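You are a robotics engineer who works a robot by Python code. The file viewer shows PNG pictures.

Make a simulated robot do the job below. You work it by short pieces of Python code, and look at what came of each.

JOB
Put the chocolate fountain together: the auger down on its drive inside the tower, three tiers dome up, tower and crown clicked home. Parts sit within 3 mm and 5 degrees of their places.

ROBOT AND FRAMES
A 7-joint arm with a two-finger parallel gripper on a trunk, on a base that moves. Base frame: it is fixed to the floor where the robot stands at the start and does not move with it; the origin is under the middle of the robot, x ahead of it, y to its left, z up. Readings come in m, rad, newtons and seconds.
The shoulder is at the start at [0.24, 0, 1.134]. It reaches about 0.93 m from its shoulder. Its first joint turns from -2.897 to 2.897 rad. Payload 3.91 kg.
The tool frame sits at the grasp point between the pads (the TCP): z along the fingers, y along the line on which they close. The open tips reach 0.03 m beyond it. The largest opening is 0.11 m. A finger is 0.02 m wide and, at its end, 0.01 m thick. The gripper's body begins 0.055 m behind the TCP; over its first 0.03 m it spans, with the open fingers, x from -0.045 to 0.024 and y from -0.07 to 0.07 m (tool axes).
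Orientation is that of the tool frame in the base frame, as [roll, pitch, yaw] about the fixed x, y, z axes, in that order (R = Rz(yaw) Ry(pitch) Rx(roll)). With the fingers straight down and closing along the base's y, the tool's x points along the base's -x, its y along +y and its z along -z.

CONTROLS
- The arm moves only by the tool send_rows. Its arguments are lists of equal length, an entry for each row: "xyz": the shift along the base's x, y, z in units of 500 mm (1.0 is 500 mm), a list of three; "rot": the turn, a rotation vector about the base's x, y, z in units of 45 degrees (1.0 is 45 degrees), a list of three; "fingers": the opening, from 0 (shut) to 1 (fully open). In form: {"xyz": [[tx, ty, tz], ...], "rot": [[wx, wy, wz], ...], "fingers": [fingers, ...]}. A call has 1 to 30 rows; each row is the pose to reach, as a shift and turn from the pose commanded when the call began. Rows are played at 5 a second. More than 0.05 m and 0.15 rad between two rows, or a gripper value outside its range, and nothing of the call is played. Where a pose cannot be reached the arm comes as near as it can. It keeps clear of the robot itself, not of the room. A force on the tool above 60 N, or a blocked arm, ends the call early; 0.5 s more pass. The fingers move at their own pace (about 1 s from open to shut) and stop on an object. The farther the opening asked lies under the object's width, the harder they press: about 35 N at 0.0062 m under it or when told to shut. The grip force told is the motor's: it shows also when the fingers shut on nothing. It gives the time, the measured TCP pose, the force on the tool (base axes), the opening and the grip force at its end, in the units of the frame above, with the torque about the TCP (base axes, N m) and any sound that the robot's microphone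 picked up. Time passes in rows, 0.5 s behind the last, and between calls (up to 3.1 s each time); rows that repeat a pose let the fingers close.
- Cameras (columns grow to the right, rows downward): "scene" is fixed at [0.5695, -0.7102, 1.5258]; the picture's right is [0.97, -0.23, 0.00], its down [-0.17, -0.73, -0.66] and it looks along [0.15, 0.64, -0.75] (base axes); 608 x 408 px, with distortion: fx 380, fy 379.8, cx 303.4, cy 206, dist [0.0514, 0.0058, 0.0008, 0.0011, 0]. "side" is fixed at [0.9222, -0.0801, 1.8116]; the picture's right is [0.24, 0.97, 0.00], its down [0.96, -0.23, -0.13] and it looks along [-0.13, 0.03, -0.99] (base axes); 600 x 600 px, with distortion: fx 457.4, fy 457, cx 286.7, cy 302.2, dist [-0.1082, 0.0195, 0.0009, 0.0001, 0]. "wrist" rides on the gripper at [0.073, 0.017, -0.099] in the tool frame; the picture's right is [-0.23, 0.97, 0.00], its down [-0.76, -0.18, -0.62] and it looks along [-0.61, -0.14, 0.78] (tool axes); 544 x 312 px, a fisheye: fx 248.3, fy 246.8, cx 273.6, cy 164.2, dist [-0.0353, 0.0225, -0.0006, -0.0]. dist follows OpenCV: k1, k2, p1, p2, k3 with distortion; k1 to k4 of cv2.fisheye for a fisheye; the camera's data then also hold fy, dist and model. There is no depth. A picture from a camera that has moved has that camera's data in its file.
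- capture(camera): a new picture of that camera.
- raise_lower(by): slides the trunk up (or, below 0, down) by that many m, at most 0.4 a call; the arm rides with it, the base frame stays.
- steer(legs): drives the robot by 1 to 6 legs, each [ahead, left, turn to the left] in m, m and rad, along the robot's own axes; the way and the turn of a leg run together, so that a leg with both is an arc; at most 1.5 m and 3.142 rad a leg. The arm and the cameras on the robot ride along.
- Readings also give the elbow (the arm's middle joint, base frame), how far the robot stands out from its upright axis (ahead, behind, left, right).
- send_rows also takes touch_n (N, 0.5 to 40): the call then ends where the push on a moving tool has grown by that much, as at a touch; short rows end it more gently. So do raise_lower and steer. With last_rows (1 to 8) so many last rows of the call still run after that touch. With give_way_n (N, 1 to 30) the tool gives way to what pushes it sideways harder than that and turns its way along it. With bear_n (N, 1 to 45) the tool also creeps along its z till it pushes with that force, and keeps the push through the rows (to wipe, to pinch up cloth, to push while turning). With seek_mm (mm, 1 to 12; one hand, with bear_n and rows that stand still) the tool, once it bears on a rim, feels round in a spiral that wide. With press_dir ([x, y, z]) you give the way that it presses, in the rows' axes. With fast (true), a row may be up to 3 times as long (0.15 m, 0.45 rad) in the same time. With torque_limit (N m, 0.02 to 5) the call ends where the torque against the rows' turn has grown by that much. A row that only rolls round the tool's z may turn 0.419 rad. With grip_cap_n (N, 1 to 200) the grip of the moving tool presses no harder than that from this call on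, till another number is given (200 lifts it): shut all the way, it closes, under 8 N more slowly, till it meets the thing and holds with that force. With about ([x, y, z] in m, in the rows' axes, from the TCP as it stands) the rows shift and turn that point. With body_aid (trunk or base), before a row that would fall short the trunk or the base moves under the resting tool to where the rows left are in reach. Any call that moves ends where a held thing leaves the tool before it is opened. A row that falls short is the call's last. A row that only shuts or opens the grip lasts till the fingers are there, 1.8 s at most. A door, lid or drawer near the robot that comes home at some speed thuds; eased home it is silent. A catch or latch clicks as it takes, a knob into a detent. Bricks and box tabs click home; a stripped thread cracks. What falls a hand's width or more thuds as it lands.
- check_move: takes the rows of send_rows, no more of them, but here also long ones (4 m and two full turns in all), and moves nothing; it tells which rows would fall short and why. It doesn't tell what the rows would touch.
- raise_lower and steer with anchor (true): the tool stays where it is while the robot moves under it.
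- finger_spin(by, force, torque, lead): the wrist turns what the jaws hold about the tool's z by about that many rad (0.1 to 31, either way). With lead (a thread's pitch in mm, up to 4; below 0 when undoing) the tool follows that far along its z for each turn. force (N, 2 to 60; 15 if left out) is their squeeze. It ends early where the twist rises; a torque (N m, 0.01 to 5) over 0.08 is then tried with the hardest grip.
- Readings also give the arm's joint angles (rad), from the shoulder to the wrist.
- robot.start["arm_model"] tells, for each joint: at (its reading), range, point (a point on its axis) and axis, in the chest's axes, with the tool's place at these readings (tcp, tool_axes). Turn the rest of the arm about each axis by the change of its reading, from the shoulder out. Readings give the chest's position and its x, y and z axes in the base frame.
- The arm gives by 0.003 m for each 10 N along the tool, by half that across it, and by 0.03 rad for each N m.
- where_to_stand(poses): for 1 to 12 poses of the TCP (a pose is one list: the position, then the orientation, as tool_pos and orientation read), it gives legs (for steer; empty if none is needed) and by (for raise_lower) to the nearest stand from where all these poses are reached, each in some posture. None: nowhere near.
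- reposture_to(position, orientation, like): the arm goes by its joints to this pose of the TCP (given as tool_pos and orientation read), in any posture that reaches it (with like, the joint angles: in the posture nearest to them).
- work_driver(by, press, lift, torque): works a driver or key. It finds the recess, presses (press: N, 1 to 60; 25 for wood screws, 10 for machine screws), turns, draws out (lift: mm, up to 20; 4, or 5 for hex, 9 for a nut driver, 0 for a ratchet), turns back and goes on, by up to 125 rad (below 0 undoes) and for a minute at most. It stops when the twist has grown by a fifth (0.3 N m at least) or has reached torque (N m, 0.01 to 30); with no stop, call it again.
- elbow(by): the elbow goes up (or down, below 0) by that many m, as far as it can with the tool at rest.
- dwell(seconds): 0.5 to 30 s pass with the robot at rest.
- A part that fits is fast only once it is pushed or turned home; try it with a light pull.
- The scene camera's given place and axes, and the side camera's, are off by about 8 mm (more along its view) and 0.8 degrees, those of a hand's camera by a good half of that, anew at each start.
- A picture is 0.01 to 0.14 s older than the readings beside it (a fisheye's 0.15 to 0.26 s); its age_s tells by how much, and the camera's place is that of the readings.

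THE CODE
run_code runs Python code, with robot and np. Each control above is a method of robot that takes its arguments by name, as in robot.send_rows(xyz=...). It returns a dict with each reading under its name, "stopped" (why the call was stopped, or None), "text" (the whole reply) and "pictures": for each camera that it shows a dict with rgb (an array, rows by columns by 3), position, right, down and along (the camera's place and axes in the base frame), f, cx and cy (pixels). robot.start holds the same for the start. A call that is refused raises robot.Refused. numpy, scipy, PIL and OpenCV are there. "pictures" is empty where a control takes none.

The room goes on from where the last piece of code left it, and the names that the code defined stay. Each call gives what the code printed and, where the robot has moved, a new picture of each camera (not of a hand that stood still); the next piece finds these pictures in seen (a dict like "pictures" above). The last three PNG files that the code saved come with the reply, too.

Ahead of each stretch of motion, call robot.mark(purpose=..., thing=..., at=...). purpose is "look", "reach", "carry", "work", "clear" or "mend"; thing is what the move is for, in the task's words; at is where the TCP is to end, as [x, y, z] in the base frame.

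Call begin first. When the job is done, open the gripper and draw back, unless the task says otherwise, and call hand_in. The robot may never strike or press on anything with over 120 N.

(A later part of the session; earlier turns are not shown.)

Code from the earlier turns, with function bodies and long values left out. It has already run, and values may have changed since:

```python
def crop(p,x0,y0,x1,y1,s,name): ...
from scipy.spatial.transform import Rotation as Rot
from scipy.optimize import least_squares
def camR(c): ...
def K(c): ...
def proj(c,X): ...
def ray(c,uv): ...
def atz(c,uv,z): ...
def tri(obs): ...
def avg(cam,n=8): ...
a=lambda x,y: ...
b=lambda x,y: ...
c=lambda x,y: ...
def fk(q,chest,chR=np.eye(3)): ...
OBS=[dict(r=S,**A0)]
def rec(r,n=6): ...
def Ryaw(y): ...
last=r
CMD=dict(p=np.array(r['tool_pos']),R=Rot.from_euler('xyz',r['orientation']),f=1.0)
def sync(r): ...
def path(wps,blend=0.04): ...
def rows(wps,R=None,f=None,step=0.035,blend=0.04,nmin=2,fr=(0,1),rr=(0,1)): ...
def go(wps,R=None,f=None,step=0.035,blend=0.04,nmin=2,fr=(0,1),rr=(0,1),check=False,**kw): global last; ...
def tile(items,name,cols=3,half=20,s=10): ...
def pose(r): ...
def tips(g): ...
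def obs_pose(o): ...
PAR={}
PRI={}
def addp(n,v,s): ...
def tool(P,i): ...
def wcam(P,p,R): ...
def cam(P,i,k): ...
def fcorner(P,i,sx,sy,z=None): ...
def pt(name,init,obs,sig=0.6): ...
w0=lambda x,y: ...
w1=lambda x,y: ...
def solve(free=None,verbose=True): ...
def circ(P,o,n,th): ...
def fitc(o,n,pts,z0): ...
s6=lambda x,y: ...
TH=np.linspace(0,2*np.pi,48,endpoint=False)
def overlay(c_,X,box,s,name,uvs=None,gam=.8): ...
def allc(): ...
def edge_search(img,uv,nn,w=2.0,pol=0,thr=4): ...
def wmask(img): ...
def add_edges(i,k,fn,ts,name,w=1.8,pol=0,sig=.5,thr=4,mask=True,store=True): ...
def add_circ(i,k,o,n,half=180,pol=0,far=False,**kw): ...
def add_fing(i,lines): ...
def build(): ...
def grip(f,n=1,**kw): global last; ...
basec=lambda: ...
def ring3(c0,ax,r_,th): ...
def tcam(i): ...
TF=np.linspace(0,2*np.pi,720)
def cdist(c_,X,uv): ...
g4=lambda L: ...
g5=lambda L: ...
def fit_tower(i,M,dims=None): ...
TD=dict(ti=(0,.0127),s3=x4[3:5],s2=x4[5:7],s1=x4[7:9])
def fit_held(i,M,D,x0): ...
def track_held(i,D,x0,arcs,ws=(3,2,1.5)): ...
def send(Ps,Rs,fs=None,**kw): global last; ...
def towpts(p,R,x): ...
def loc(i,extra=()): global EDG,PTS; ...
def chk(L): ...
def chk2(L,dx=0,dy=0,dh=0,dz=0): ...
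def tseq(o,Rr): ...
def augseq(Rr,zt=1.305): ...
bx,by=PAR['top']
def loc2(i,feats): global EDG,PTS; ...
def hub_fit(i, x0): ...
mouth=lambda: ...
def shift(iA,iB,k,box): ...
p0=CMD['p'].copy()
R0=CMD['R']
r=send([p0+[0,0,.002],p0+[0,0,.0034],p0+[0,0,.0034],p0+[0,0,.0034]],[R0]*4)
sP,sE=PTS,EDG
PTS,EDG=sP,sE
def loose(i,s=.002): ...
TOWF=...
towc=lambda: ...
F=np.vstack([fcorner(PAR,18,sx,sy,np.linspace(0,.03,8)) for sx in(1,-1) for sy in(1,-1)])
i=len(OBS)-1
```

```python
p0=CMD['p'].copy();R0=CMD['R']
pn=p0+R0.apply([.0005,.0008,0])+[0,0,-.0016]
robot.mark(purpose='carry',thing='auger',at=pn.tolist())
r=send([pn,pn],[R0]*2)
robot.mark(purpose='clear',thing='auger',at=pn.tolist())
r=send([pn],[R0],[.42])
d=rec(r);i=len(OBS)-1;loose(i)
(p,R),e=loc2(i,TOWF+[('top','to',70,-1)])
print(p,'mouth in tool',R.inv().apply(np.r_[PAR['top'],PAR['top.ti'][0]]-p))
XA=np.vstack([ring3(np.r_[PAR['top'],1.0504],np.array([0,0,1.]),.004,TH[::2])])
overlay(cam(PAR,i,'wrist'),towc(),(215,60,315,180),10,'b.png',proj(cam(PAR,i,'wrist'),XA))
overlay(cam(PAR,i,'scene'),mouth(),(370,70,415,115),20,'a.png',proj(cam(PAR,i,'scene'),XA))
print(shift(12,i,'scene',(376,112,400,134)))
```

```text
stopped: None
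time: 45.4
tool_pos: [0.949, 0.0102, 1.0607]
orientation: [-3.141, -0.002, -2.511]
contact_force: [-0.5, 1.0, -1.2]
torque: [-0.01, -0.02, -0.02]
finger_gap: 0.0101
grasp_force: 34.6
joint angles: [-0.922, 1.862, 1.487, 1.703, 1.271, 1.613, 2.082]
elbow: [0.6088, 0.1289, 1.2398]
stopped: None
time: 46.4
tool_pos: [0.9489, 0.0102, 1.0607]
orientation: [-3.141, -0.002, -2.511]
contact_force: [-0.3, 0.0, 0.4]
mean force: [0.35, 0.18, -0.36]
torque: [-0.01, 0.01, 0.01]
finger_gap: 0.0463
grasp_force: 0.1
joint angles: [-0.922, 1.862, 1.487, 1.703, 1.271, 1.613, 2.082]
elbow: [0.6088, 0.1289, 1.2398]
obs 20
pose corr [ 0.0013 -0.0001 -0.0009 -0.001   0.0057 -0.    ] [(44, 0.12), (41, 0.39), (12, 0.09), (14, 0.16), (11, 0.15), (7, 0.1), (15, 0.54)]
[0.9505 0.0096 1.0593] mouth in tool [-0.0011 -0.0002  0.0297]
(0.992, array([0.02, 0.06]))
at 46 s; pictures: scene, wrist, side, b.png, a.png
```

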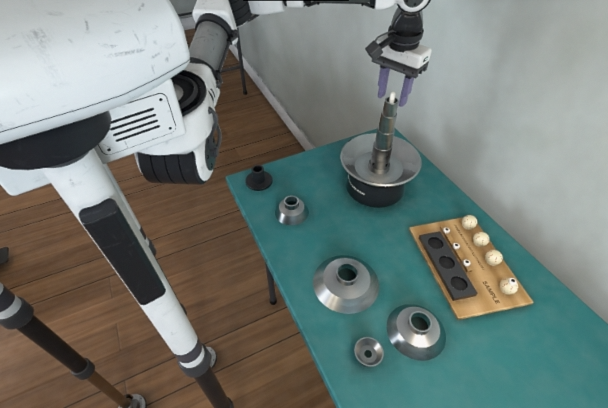

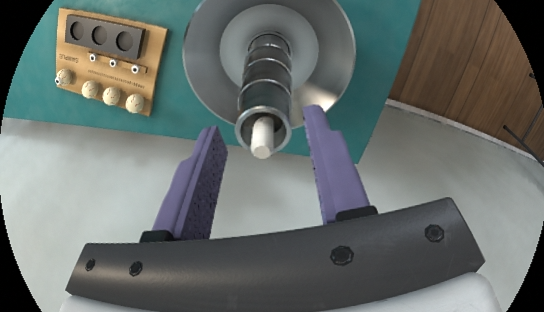

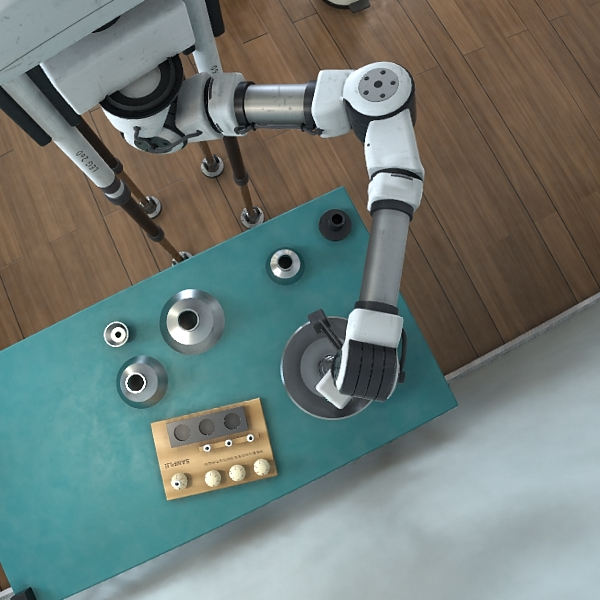

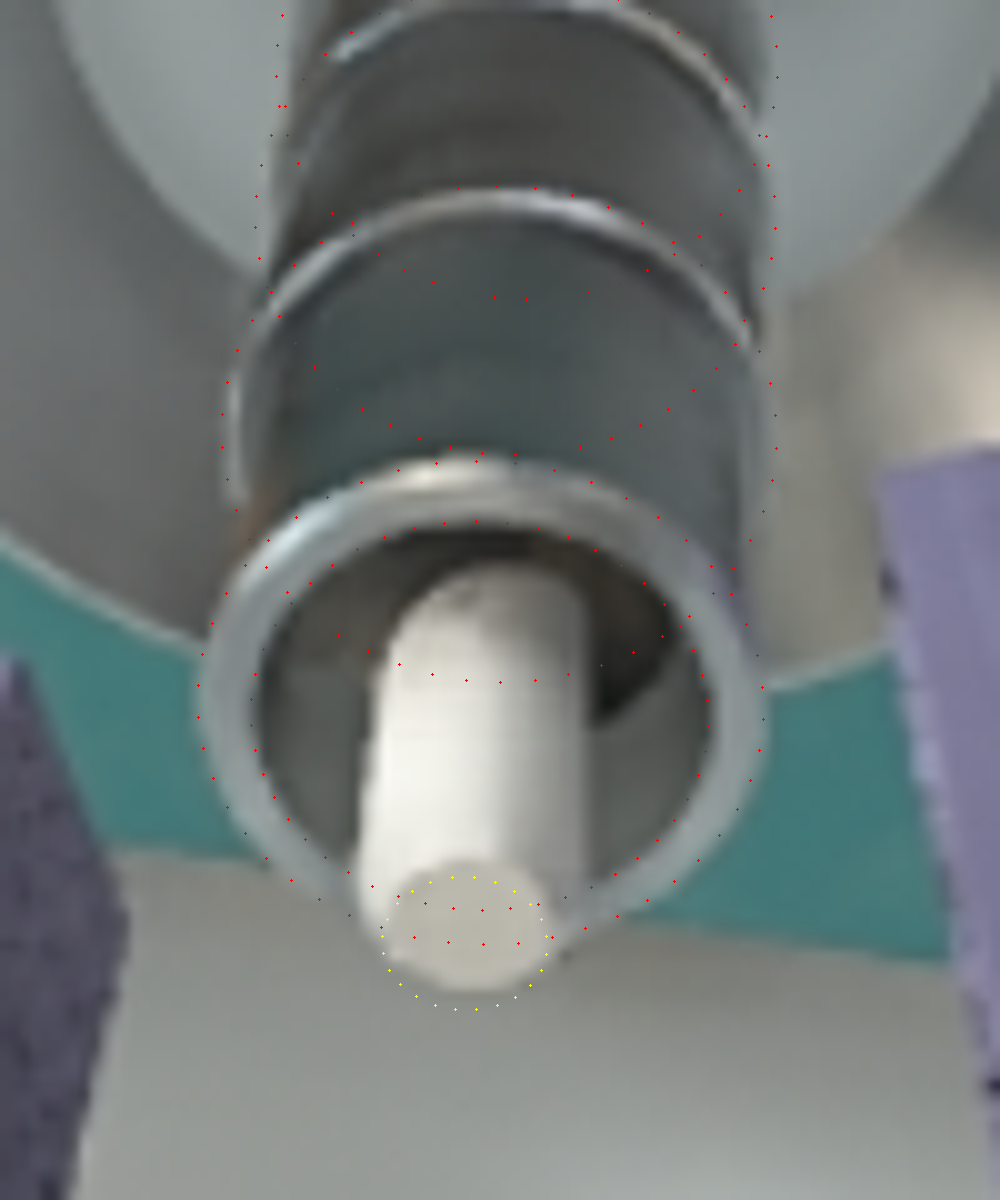

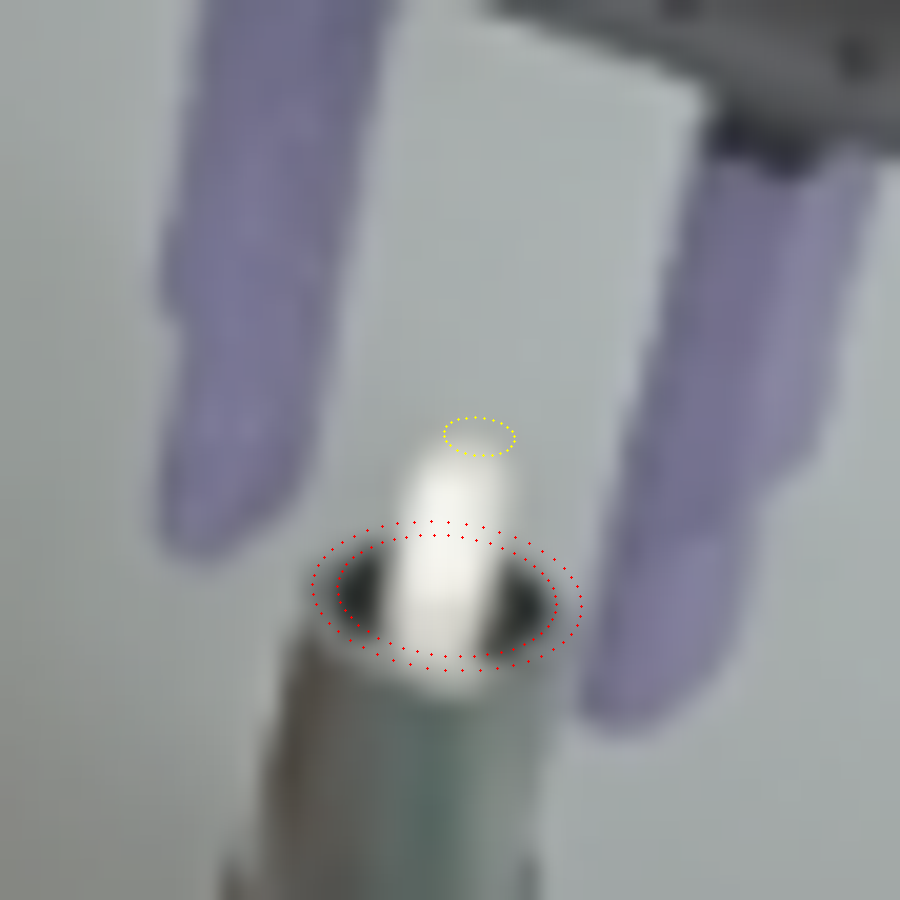

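```python
CMD['p']=p.copy();p0=p.copy();R0=CMD['R']
pn=p0+R0.apply([-.0008,-.0002,0])+[0,0,-.018]
robot.mark(purpose='work',thing='tower',at=pn.tolist())
r=send([p0+(pn-p0)*.5,pn,pn],[R0]*3,[.40,.37,.37])
d=rec(r);i=len(OBS)-1;loose(i);PAR[f't{i}'][:]=PAR[f't{i-1}']
(p,R),e=loc2(i,TOWF+[('top','to',70,-1),('top','ti',120,1)])
m=R.inv().apply(np.r_[PAR['top'],PAR['top.ti'][0]]-p);print(p,'mouth in tool',m)
if abs(m[1])<.0008:
    r=send([pn],[R0],[0.])
    r=send([pn+[0,0,.0015],pn+[0,0,.0028],pn+[0,0,.0028],pn+[0,0,.0028]],[R0]*4)
    d=rec(r);i=len(OBS)-1;print(shift(12,i,'scene',(372,128,396,150)))
```

```text
stopped: None
time: 47.3
tool_pos: [0.9505, 0.0098, 1.0404]
orientation: [-3.141, -0.002, -2.511]
contact_force: [0.3, -0.5, -0.3]
torque: [-0.05, -0.02, 0.02]
finger_gap: 0.0413
grasp_force: 0.2
joint angles: [-0.922, 1.838, 1.511, 1.719, 1.297, 1.588, 2.077]
elbow: [0.6097, 0.1335, 1.2309]
obs 21
pose corr [ 0.0008 -0.0004 -0.0003 -0.0009  0.0073 -0.    ] [(47, 0.12), (45, 0.37), (12, 0.09), (16, 0.13), (13, 0.1), (11, 0.16), (14, 0.16), (23, 0.13)]
[0.9507 0.0101 1.0407] mouth in tool [-0.0005 -0.0004  0.0111]
stopped: None
time: 48.1
tool_pos: [0.9508, 0.0094, 1.0405]
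orientation: [-3.141, -0.002, -2.511]
contact_force: [0.7, -0.9, 0.6]
mean force: [0.49, -0.23, -0.05]
torque: [0.02, -0.03, 0.01]
finger_gap: 0.0308
grasp_force: 35.2
joint angles: [-0.922, 1.838, 1.511, 1.719, 1.297, 1.588, 2.075]
elbow: [0.6097, 0.1335, 1.2309]
stopped: None
time: 49.0
tool_pos: [0.9514, 0.0097, 1.0438]
orientation: [-3.141, -0.002, -2.511]
contact_force: [0.4, 0.0, -1.5]
mean force: [-0.2, -0.05, -1.62]
torque: [0.01, 0.02, -0.03]
finger_gap: 0.0308
grasp_force: 35.0
joint angles: [-0.918, 1.841, 1.508, 1.71, 1.292, 1.593, 2.079]
elbow: [0.6086, 0.1301, 1.2326]
heard: pop
obs 22
(0.947, array([ 0.2 , -0.74]))
at 49 s; pictures: scene, wrist, side
```

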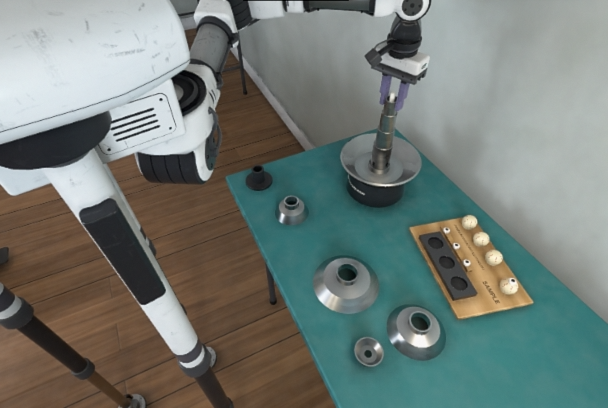

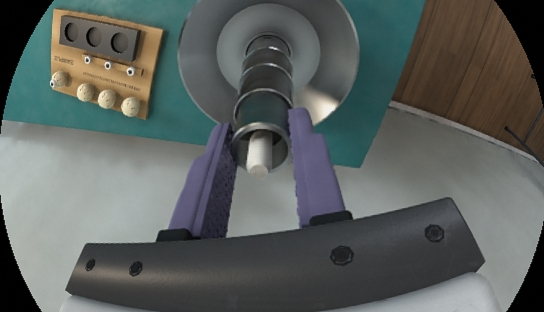

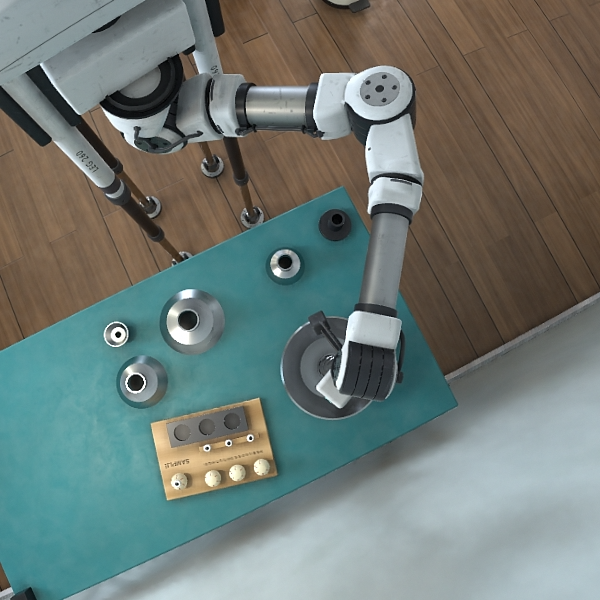

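```python
robot.mark(purpose='work',thing='tower',at=pn.tolist())
pc=pn+[-.0003,0,0]
r=send([pc+[0,0,z] for z in(.007,.010,.007,.003,0,-.002,-.004,-.006,-.0075,-.0075,-.0075)],[R0]*11)
d=rec(r);i=len(OBS)-1;print(shift(12,i,'scene',(372,128,396,150)))
```

```text
stopped: None
time: 51.3
tool_pos: [0.9498, 0.0093, 1.0406]
orientation: [-3.141, 0.0, -2.511]
contact_force: [0.1, 0.7, 10.1]
mean force: [0.48, -0.27, 10.26]
torque: [-0.01, 0.07, 0.02]
finger_gap: 0.0307
grasp_force: 34.7
joint angles: [-0.92, 1.836, 1.511, 1.717, 1.299, 1.588, 2.075]
elbow: [0.6091, 0.1312, 1.2323]
heard: snap
obs 23
(0.991, array([ 0.06, -0.05]))
at 51 s; pictures: scene, wrist, side
```

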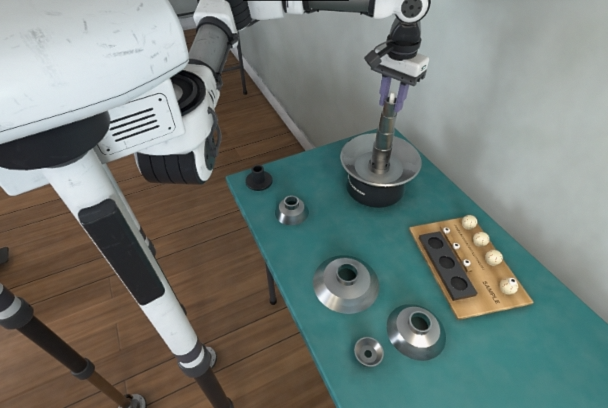

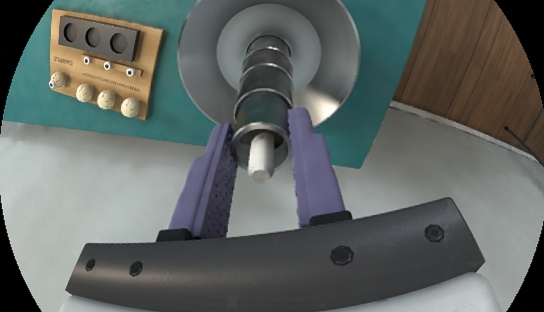

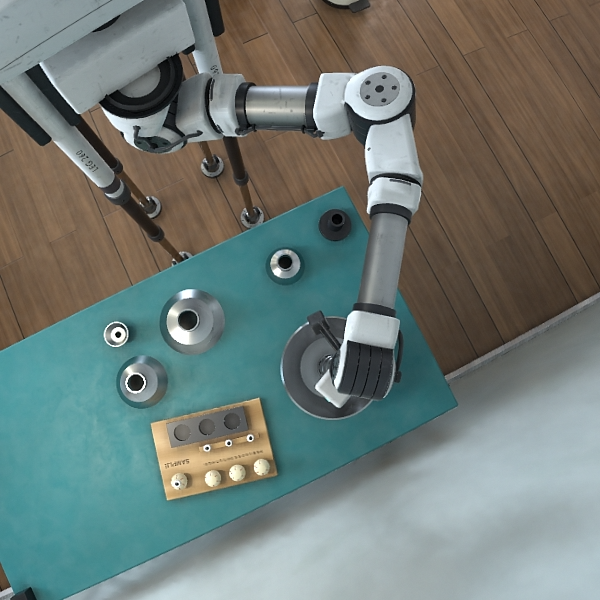

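```python
r=send([pc+[0,0,z] for z in(-.004,-.0015,0,0,0)],[R0]*5)
fz=r['mean force'][2]
if fz>-3.2 and 'heard' not in r['text']:
    dz=min((fz+3.8)/2300,.002)
    r=send([pc+[0,0,z] for z in(dz*.6,dz,dz,dz)],[R0]*4)
d=rec(r);i=len(OBS)-1;print(shift(12,i,'scene',(372,128,396,150)))
```

```text
stopped: None
time: 52.4
tool_pos: [0.9499, 0.0095, 1.0407]
orientation: [-3.141, 0.0, -2.511]
contact_force: [-1.2, -3.6, -2.4]
mean force: [-0.94, -2.67, -2.46]
torque: [0.03, -0.04, 0.01]
finger_gap: 0.0307
grasp_force: 34.7
joint angles: [-0.922, 1.838, 1.511, 1.719, 1.297, 1.588, 2.075]
elbow: [0.6095, 0.1296, 1.2316]
stopped: None
time: 53.3
tool_pos: [0.9486, 0.0115, 1.0422]
orientation: [-3.138, 0.0, -2.511]
contact_force: [0.7, -1.3, -4.0]
mean force: [0.83, -2.43, -4.3]
torque: [0.01, -0.08, 0.03]
finger_gap: 0.0307
grasp_force: 34.7
joint angles: [-0.925, 1.838, 1.51, 1.721, 1.297, 1.588, 2.077]
elbow: [0.6095, 0.1296, 1.2316]
obs 24
(0.978, array([-0.09, -0.08]))
at 53 s; pictures: scene, wrist, side
```

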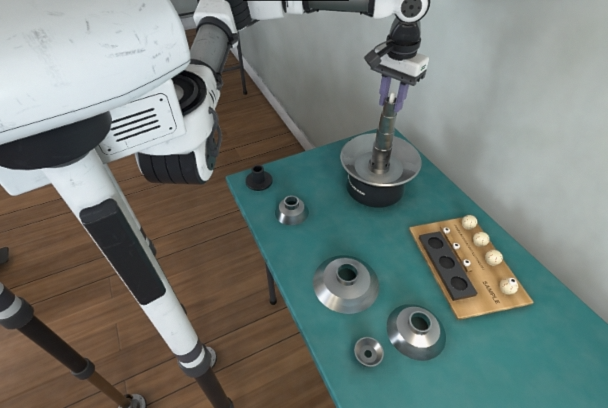

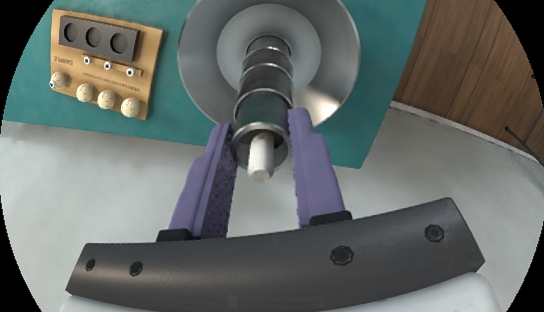

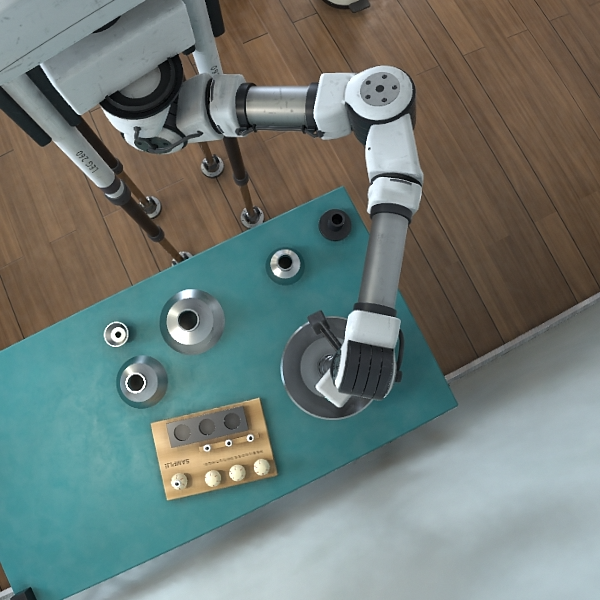

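```python
def Rt(phi,al): return Ryaw(phi)*Rot.from_rotvec([0,-al,0])
AL=np.radians(52)
def tcp_for(corner,R): return np.array(corner,float)-R.apply([.01,0,.03])
def chk3(L):
    return robot.check_move(xyz=[((np.array(p)-CMD['p'])/.5).tolist() for p,R in L],rot=[((R*CMD['R'].inv()).as_rotvec()/(np.pi/4)).tolist() for p,R in L],fingers=[.6]*len(L))['text'][:130]
for o in('big','mid'):
  x,y=PAR[o]
  for ph in(-.9,-.6,-.3,0,.3,.5,.7,.9):
    R_=Rt(ph,AL)
    print(o,ph,chk3([([bx,by,1.11],CMD['R']),(tcp_for([x,y,.9],R_),R_),(tcp_for([x,y,.77],R_),R_),(tcp_for([x,y,.87],R_),R_),(tcp_for([.9,-.12,1.11],R_),R_),(tcp_for([bx,by,1.11],R_),R_),(tcp_for([bx,by,.9],R_),R_)]))
N=lambda o,r_:np.vstack([ring3(np.r_[PAR[o],z],np.array([0,0,1.]),r_,TH) for z in(.784,.768)])
overlay(cam(PAR,14,'wrist'),N('small',.019),(130,28,200,98),14,'a.png')
overlay(cam(PAR,1,'wrist'),N('big',.025),(70,50,130,110),16,'b.png')
overlay(cam(PAR,0,'scene'),np.vstack([N('big',.025),N('mid',.022)]),(320,250,450,350),9,'c.png')
```

```text
big -0.9 would fall short: row 2, 3, 4, 5, 6, 7 (row 2: joint 4 at its end (1 is at the shoulder); short by 0.14 m and 0.628 rad; another p
big -0.6 would fall short: row 2, 3, 4, 5, 6, 7 (row 2: joint 4 at its end (1 is at the shoulder); short by 0.162 m and 0.628 rad; another 
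big -0.3 would fall short: row 2, 3, 4, 5 (row 2: joint 4 at its end (1 is at the shoulder); short by 0.173 m and 0.559 rad; another postur
big 0 would fall short: row 2, 3, 4, 5 (row 2: joint 4 at its end (1 is at the shoulder); short by 0.177 m and 0.489 rad; another postur
big 0.3 would fall short: row 2, 3, 4, 5 (row 2: joint 4 at its end (1 is at the shoulder); short by 0.174 m and 0.436 rad; another postur
big 0.5 would fall short: row 2, 3, 4, 5 (row 2: joint 4 at its end (1 is at the shoulder); short by 0.165 m and 0.384 rad; another postur
big 0.7 would fall short: row 2, 3, 4, 5 (row 2: joint 4 at its end (1 is at the shoulder); short by 0.148 m and 0.332 rad; another postur
big 0.9 would fall short: row 2 (row 2: joint 4 at its end (1 is at the shoulder); short by 0.101 m and 0.244 rad; another posture of the 
mid -0.9 would fall short: row 5, 6, 7 (row 5: joint 7 at its end (1 is at the shoulder); short by 0.175 m and 0.0 rad; another posture of 
mid -0.6 would fall short: row 3, 4, 5, 6, 7 (row 3: joint 5 at its end (1 is at the shoulder); short by 0.081 m and 0.0 rad; another postu
mid -0.3 would fall short: row 5, 6, 7 (row 5: joint 4 at its end (1 is at the shoulder); short by 0.318 m and 0.0 rad; another posture of 
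mid 0 would fall short: row 5, 6, 7 (row 5: joint 4 at its end (1 is at the shoulder); short by 0.276 m and 0.0 rad; another posture of 
mid 0.3 would fall short: row 5, 6 (row 5: joint 4 at its end (1 is at the shoulder); short by 0.192 m and 0.0 rad; another posture of the
mid 0.5 every row is in reach
mid 0.7 every row is in reach
mid 0.9 every row is in reach
at 53 s; pictures: scene, wrist, side, a.png, b.png, c.png
```

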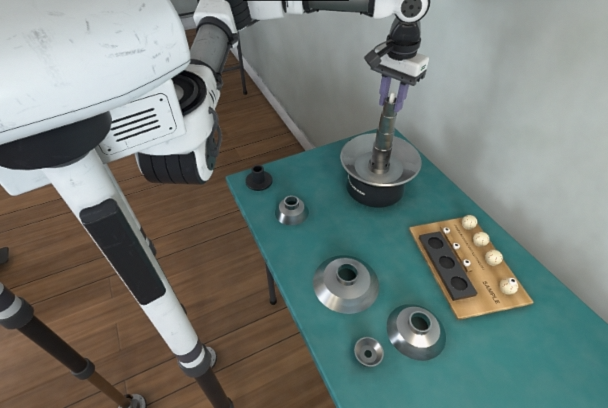

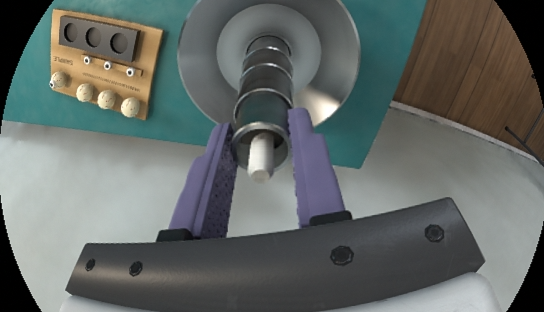

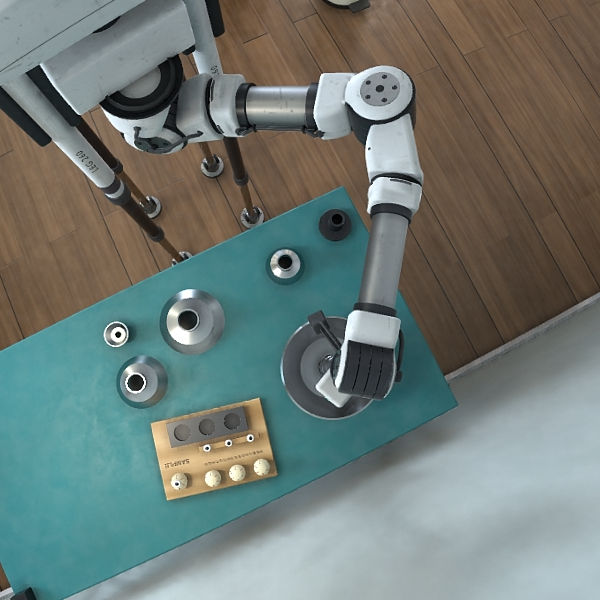

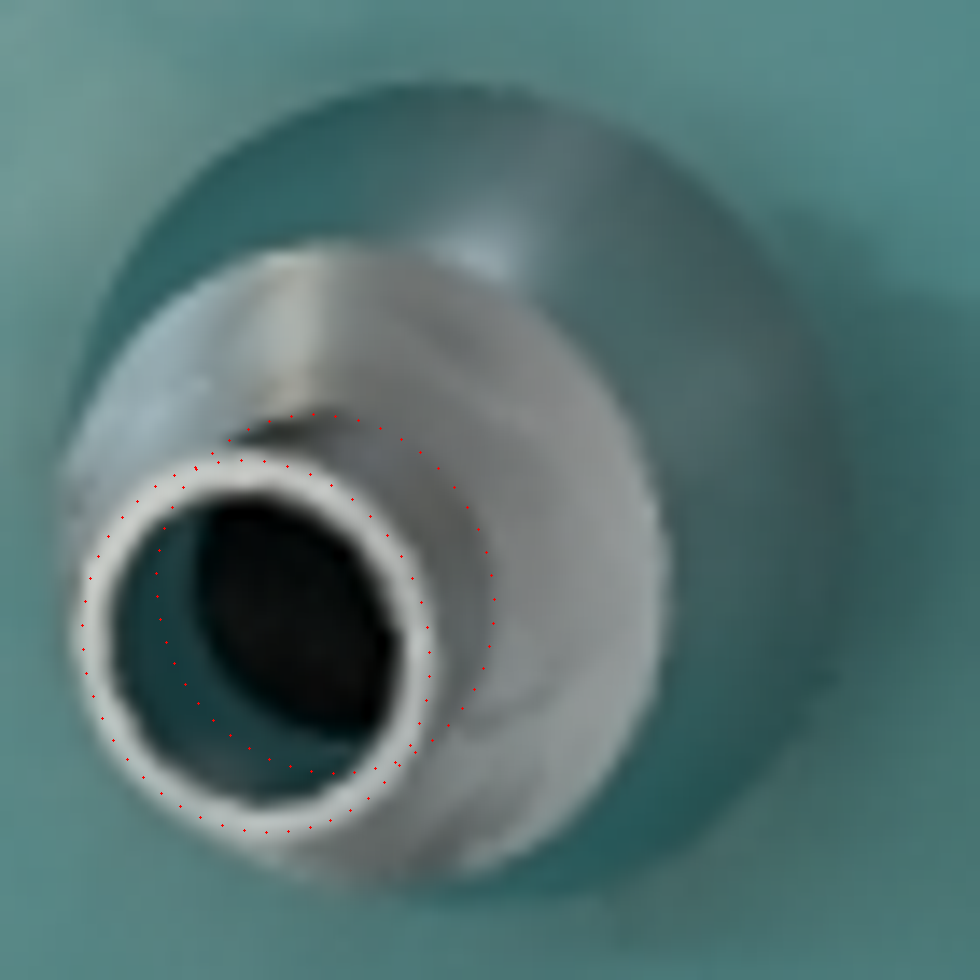

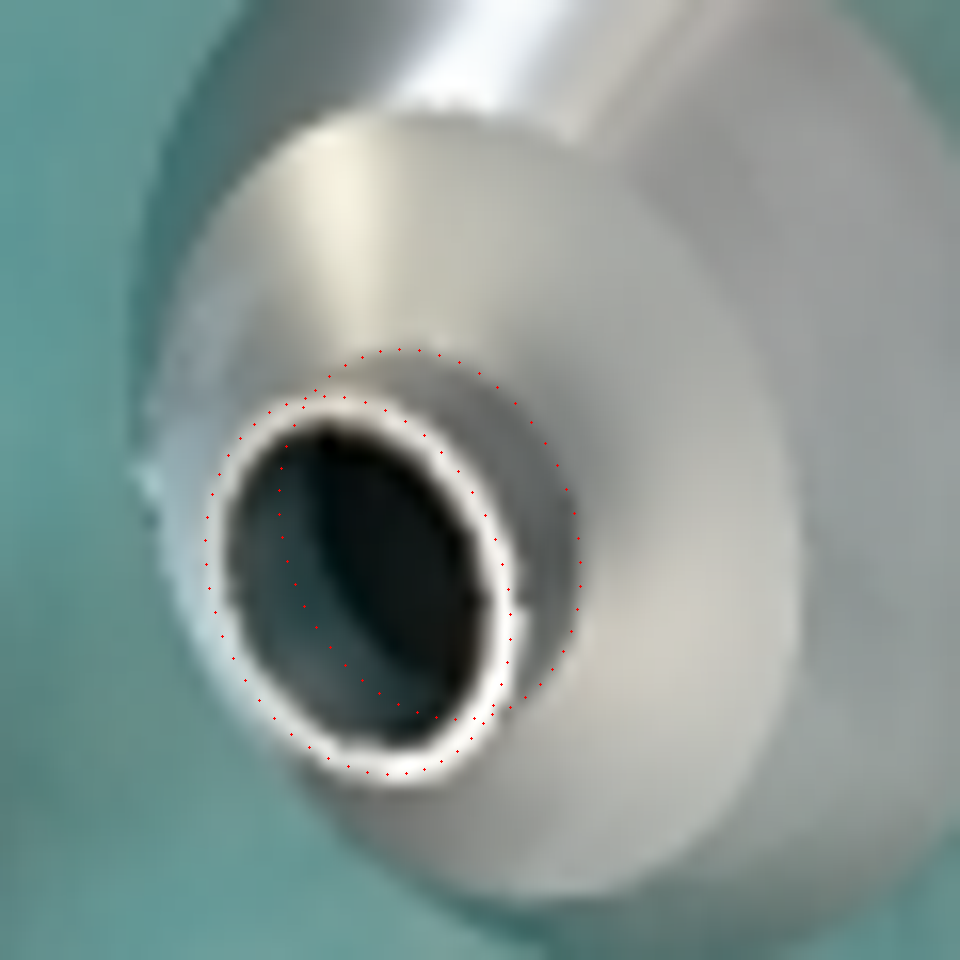

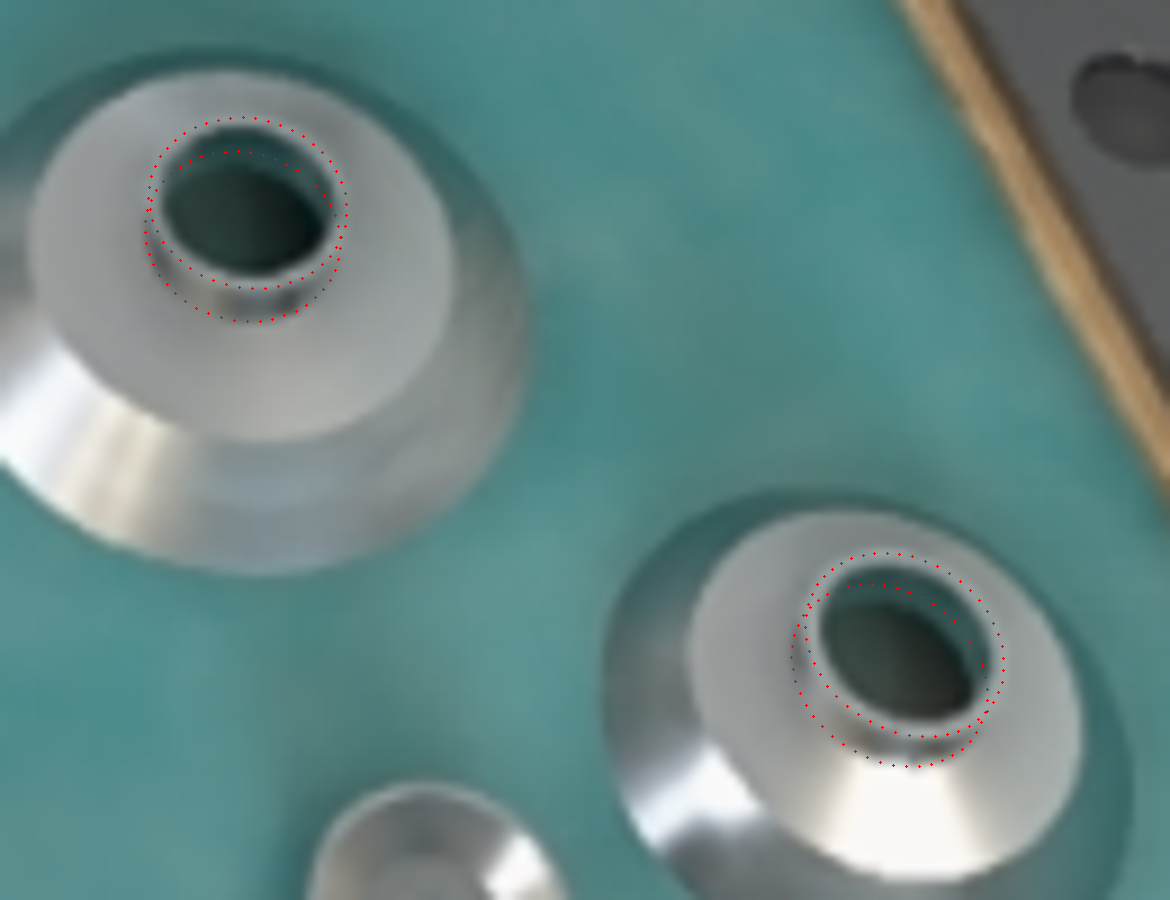

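```python
B0=np.array([.257,-.277,0])
def sseq(o,ph,ph2,al):
    x,y=PAR[o];R_=Rt(ph,al);R2=Rt(ph2,al)
    return [([bx-.14,by,1.11],CMD['R']),(tcp_for([x,y,.88],R_),R_),(tcp_for([x,y,.77],R_),R_),(tcp_for([x,y,.86],R_),R_),(tcp_for([.9,-.12,1.11],R2),R2),(tcp_for([bx,by,1.11],R2),R2),(tcp_for([bx,by,.9],R2),R2),(tcp_for([bx-.05*np.cos(ph2),by-.05*np.sin(ph2),.95],R2),R2)]
for st in[(-.1,0,0),(-.13,0,0),(-.16,0,0),(-.13,.05,0),(-.15,.06,0)]:
    print(st)
    for o,ph,ph2,al in[('big',.2,.3,AL),('big',.5,.5,AL),('mid',-.25,.3,.82)]: print('  ',o,ph,chk2(sseq(o,ph,ph2,al),*st)[:120])
    for o in('small','crown'): print('  ',o,chk2(tseq(o,Ryaw(.4)),*st)[:120])
```

```text
(-0.1, 0, 0)
   big 0.2 would fall short: row 2, 3, 5 (row 2: joint 4 at its end (1 is at the shoulder); short by 0.1 m and 0.279 rad; another p
   big 0.5 every row is in reach
   mid -0.25 every row is in reach
   small every row is in reach
   crown every row is in reach
(-0.13, 0, 0)
   big 0.2 every row is in reach
   big 0.5 every row is in reach
   mid -0.25 every row is in reach
   small every row is in reach
   crown every row is in reach
(-0.16, 0, 0)
   big 0.2 every row is in reach
   big 0.5 every row is in reach
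   mid -0.25 every row is in reach
   small every row is in reach
   crown every row is in reach
(-0.13, 0.05, 0)
   big 0.2 every row is in reach
   big 0.5 every row is in reach
   mid -0.25 every row is in reach
   small every row is in reach
   crown every row is in reach
(-0.15, 0.06, 0)
   big 0.2 every row is in reach
   big 0.5 every row is in reach
   mid -0.25 every row is in reach
   small every row is in reach
   crown every row is in reach
at 53 s; pictures: scene, wrist, side
```

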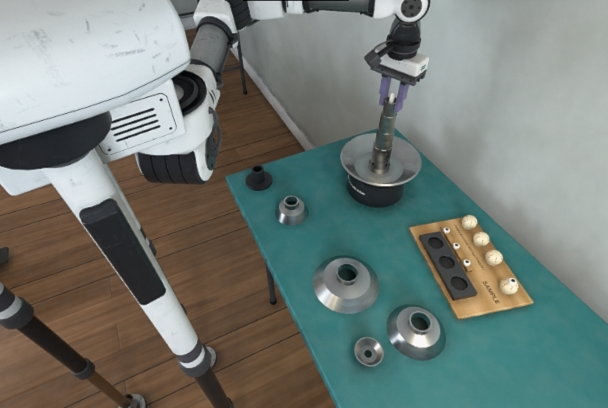

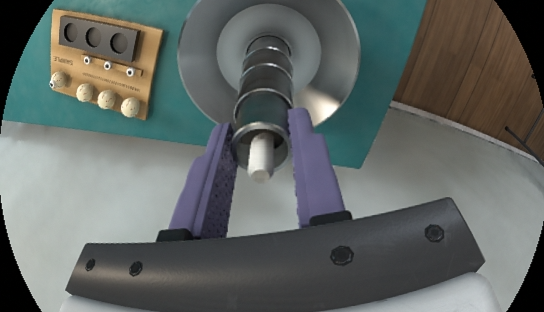

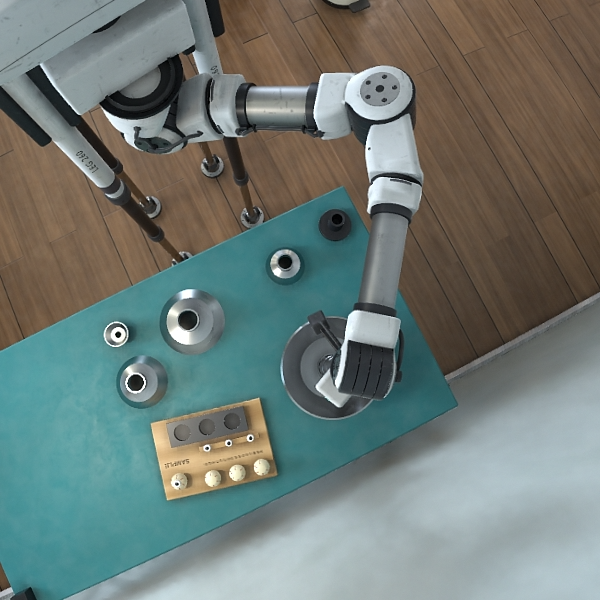

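```python
robot.mark(purpose='clear',thing='tower',at=[float(bx),float(by),1.10])
r=send([pc+[0,0,-.001],pc+[0,0,-.001]],[R0]*2,[0.1,.5])
assert r['finger_gap']>.048
r=go([[pc[0],pc[1],1.10]],step=.025,f=.6);d=rec(r);I_AUG=len(OBS)-1
gx,gy=PAR['big'];PH=.3;Rb=Rt(PH,AL);pg=tcp_for([gx,gy,.7705],Rb)
robot.mark(purpose='reach',thing='large tier',at=pg.tolist())
r=robot.steer(legs=[[-.136,.062,0]]);print(r['text']);sync(r)
pre=pg+np.array([-.022*np.cos(PH),-.022*np.sin(PH),.032])
wp=[pre+[-.01,.01,.07],pre]
t=go(wp,R=Rb,f=.68,rr=(0,.9),check=True)
if 'every row' in t['text']:
    r=go(wp,R=Rb,f=.68,rr=(0,.9));d=rec(r);i=len(OBS)-1
    overlay(cam(PAR,i,'wrist'),np.vstack([N('big',.0258),circ(PAR,'big','sh',TH),circ(PAR,'big','rim',TH)]),(100,0,440,240),4,'a.png')
```

```text
stopped: None
time: 54.2
tool_pos: [0.9485, 0.0119, 1.0423]
orientation: [-3.138, 0.0, -2.511]
contact_force: [0.0, 0.3, -1.0]
torque: [-0.03, 0.02, 0.0]
finger_gap: 0.0545
grasp_force: 0.0
joint angles: [-0.923, 1.838, 1.51, 1.719, 1.297, 1.588, 2.077]
elbow: [0.6095, 0.1296, 1.2316]
stopped: None
time: 55.6
tool_pos: [0.9495, 0.0112, 1.0997]
orientation: [-3.138, 0.0, -2.511]
contact_force: [0.4, -0.6, -0.2]
torque: [0.02, 0.03, 0.0]
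finger_gap: 0.0645
grasp_force: 0.0
joint angles: [-0.916, 1.906, 1.431, 1.656, 1.223, 1.672, 2.101]
elbow: [0.6086, 0.1238, 1.2569]
joints allow a turn about the tool's z of: [0.873, -5.236]
trunk travel left (down, up): [-0.649, 0.034]
robot x, y, heading: [0.2569, -0.277, 0.373]
stands out: [0.802, 0.34, 0.34, 0.34]
chest position: [0.3862, -0.2282, 1.1334]
chest axes: [[0.9321, 0.3623, 0.0001], [-0.3623, 0.9321, 0.0], [-0.0001, 0.0, 1.0]]
obs 25
time: 57.3
tool_pos: [0.8017, 0.0193, 1.1012]
orientation: [-3.138, 0.0, -2.511]
contact_force: [-0.4, -0.4, 1.1]
torque: [0.0, 0.0, 0.02]
finger_gap: 0.0645
grasp_force: 0.0
joint angles: [-0.916, 1.906, 1.431, 1.656, 1.223, 1.672, 2.101]
elbow: [0.4595, 0.1337, 1.2544]
trunk travel left (down, up): [-0.648, 0.034]
robot x, y, heading: [0.1113, -0.2702, 0.372]
stands out: [0.802, 0.34, 0.34, 0.34]
chest position: [0.2399, -0.2188, 1.1329]
chest axes: [[0.932, 0.3624, 0.0003], [-0.3624, 0.932, -0.0001], [-0.0003, -0.0001, 1.0]]
every row is in reach
stopped: None
time: 60.7
tool_pos: [0.7372, -0.2865, 0.8268]
orientation: [3.141, 0.906, -2.843]
contact_force: [0.2, 0.7, 0.7]
torque: [0.03, -0.03, -0.01]
finger_gap: 0.0736
grasp_force: 0.1
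joint angles: [-0.133, 1.642, 2.217, 2.347, 2.684, 1.702, 0.775]
elbow: [0.6646, -0.033, 1.1388]
joints allow a turn about the tool's z of: [2.618, -4.014]
trunk travel left (down, up): [-0.648, 0.034]
robot x, y, heading: [0.1108, -0.2701, 0.372]
stands out: [0.668, 0.34, 0.34, 0.34]
chest position: [0.2396, -0.2187, 1.1328]
chest axes: [[0.9321, 0.3623, 0.0001], [-0.3623, 0.9321, 0.0], [-0.0001, 0.0, 1.0]]
obs 26
at 61 s; pictures: scene, wrist, side, a.png
```

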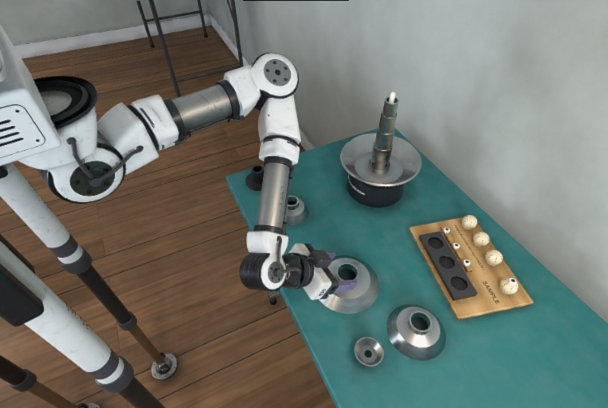

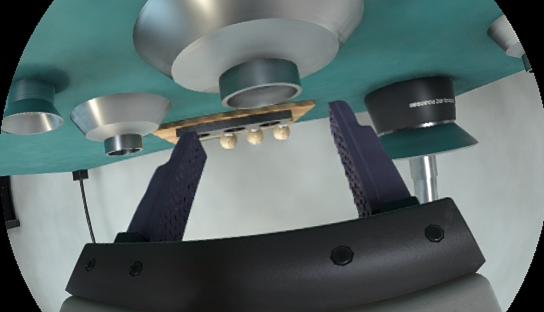

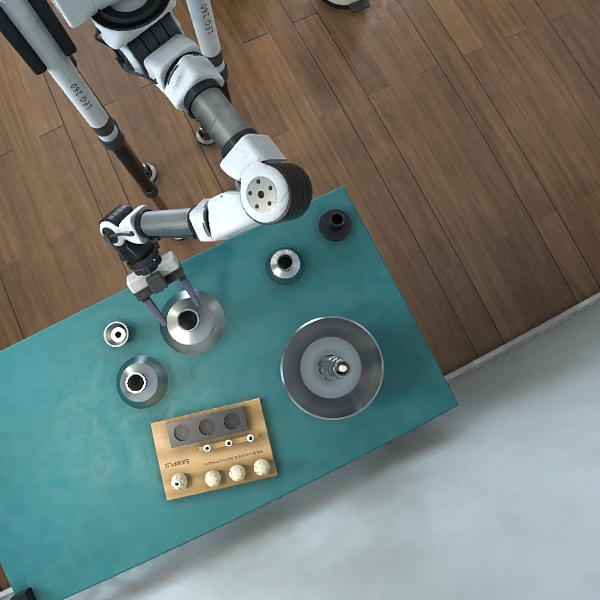

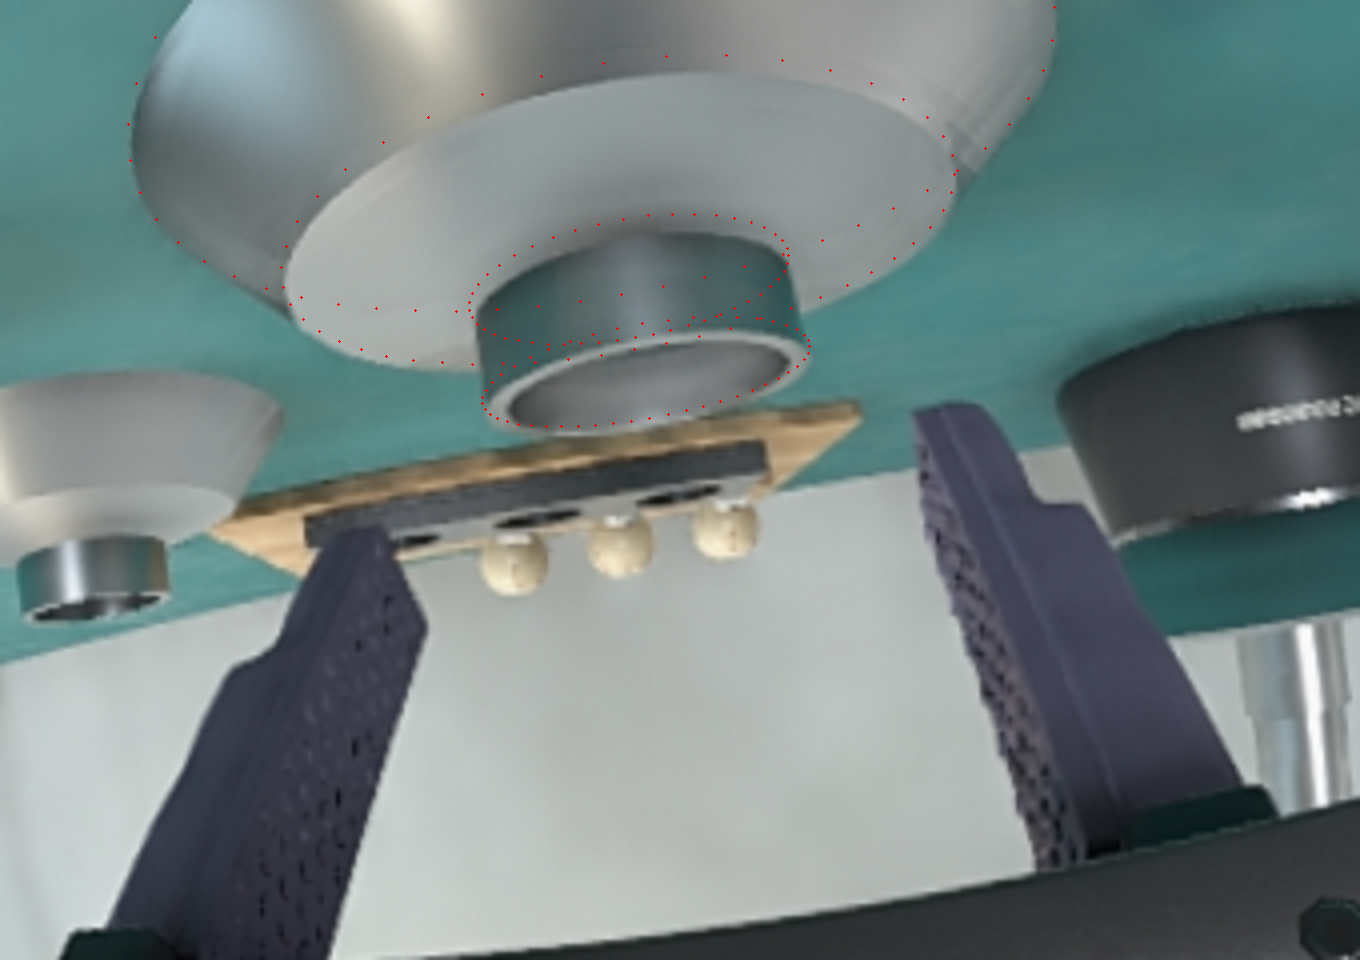

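```python
i=26;p,R=tool(PAR,i);axv=R.inv().apply([0,0,-1.])
W=lambda L:[w1(*q) for q in L]
Mb=dict(to=W([(483,408),(809,351),(560,357),(640,338),(730,329),(560,436),(660,423),(760,390)]),ti=W([(507,408),(786,357),(640,349),(720,340),(570,426),(680,410)]),
 nb=W([(476,308),(560,254),(660,232),(750,240),(786,260)]),sh=W([(284,290),(400,153),(550,92),(700,72),(880,106),(958,185),(350,357),(870,276)]),rim=W([(133,140),(180,243),(1057,25),(990,147),(190,3)]))
c_=tcam(i)
def f(x):
    D=dict(to=(0,x[3]),ti=(0,x[4]),nb=(x[5],x[3]),sh=(x[6],.0545),rim=(x[7],.0779));ax=axv+[x[8],x[9],0];ax/=np.linalg.norm(ax)
    return np.concatenate([cdist(c_,ring3(x[:3]+ax*D[n][0],ax,D[n][1],TF),Mb[n]) for n in Mb]+[x[8:]/.006])
x0=np.r_[R.inv().apply(np.r_[PAR['big'],.784]-p),.0258,.022,.015,.023,.046,0,0]
s=least_squares(f,x0,x_scale=1e-3,bounds=(x0-.02,x0+.02));print(x0,'\n',s.x,s.fun.std());xb=s.x
print('neck top world',p+R.apply(xb[:3]),'tool',p,'cmd',CMD['p'])
BD=dict(to=(0,xb[3]),ti=(0,xb[4]),nb=(xb[5],xb[3]),sh=(xb[6],.0545),rim=(xb[7],.0779))
overlay(c_,np.vstack([ring3(xb[:3]+axv*h,axv,r_,TH) for h,r_ in BD.values()]),(120,0,380,130),5,'a.png')
crop(OBS[26]['wrist'],0,60,90,150,12,'b.png');crop(OBS[26]['wrist'],385,135,465,215,12,'c.png')
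```

```text
[0.0104 0.001  0.057  0.0258 0.022  0.015  0.023  0.046  0.     0.    ] 
 [0.0087 0.0007 0.0574 0.0258 0.022  0.015  0.0226 0.0462 0.0047 0.002 ] 0.5673051342256824
neck top world [ 0.7747 -0.2747  0.7851] tool [ 0.7368 -0.2871  0.8273] cmd [ 0.7356 -0.2865  0.8288]
at 61 s; pictures: a.png, b.png, c.png
```

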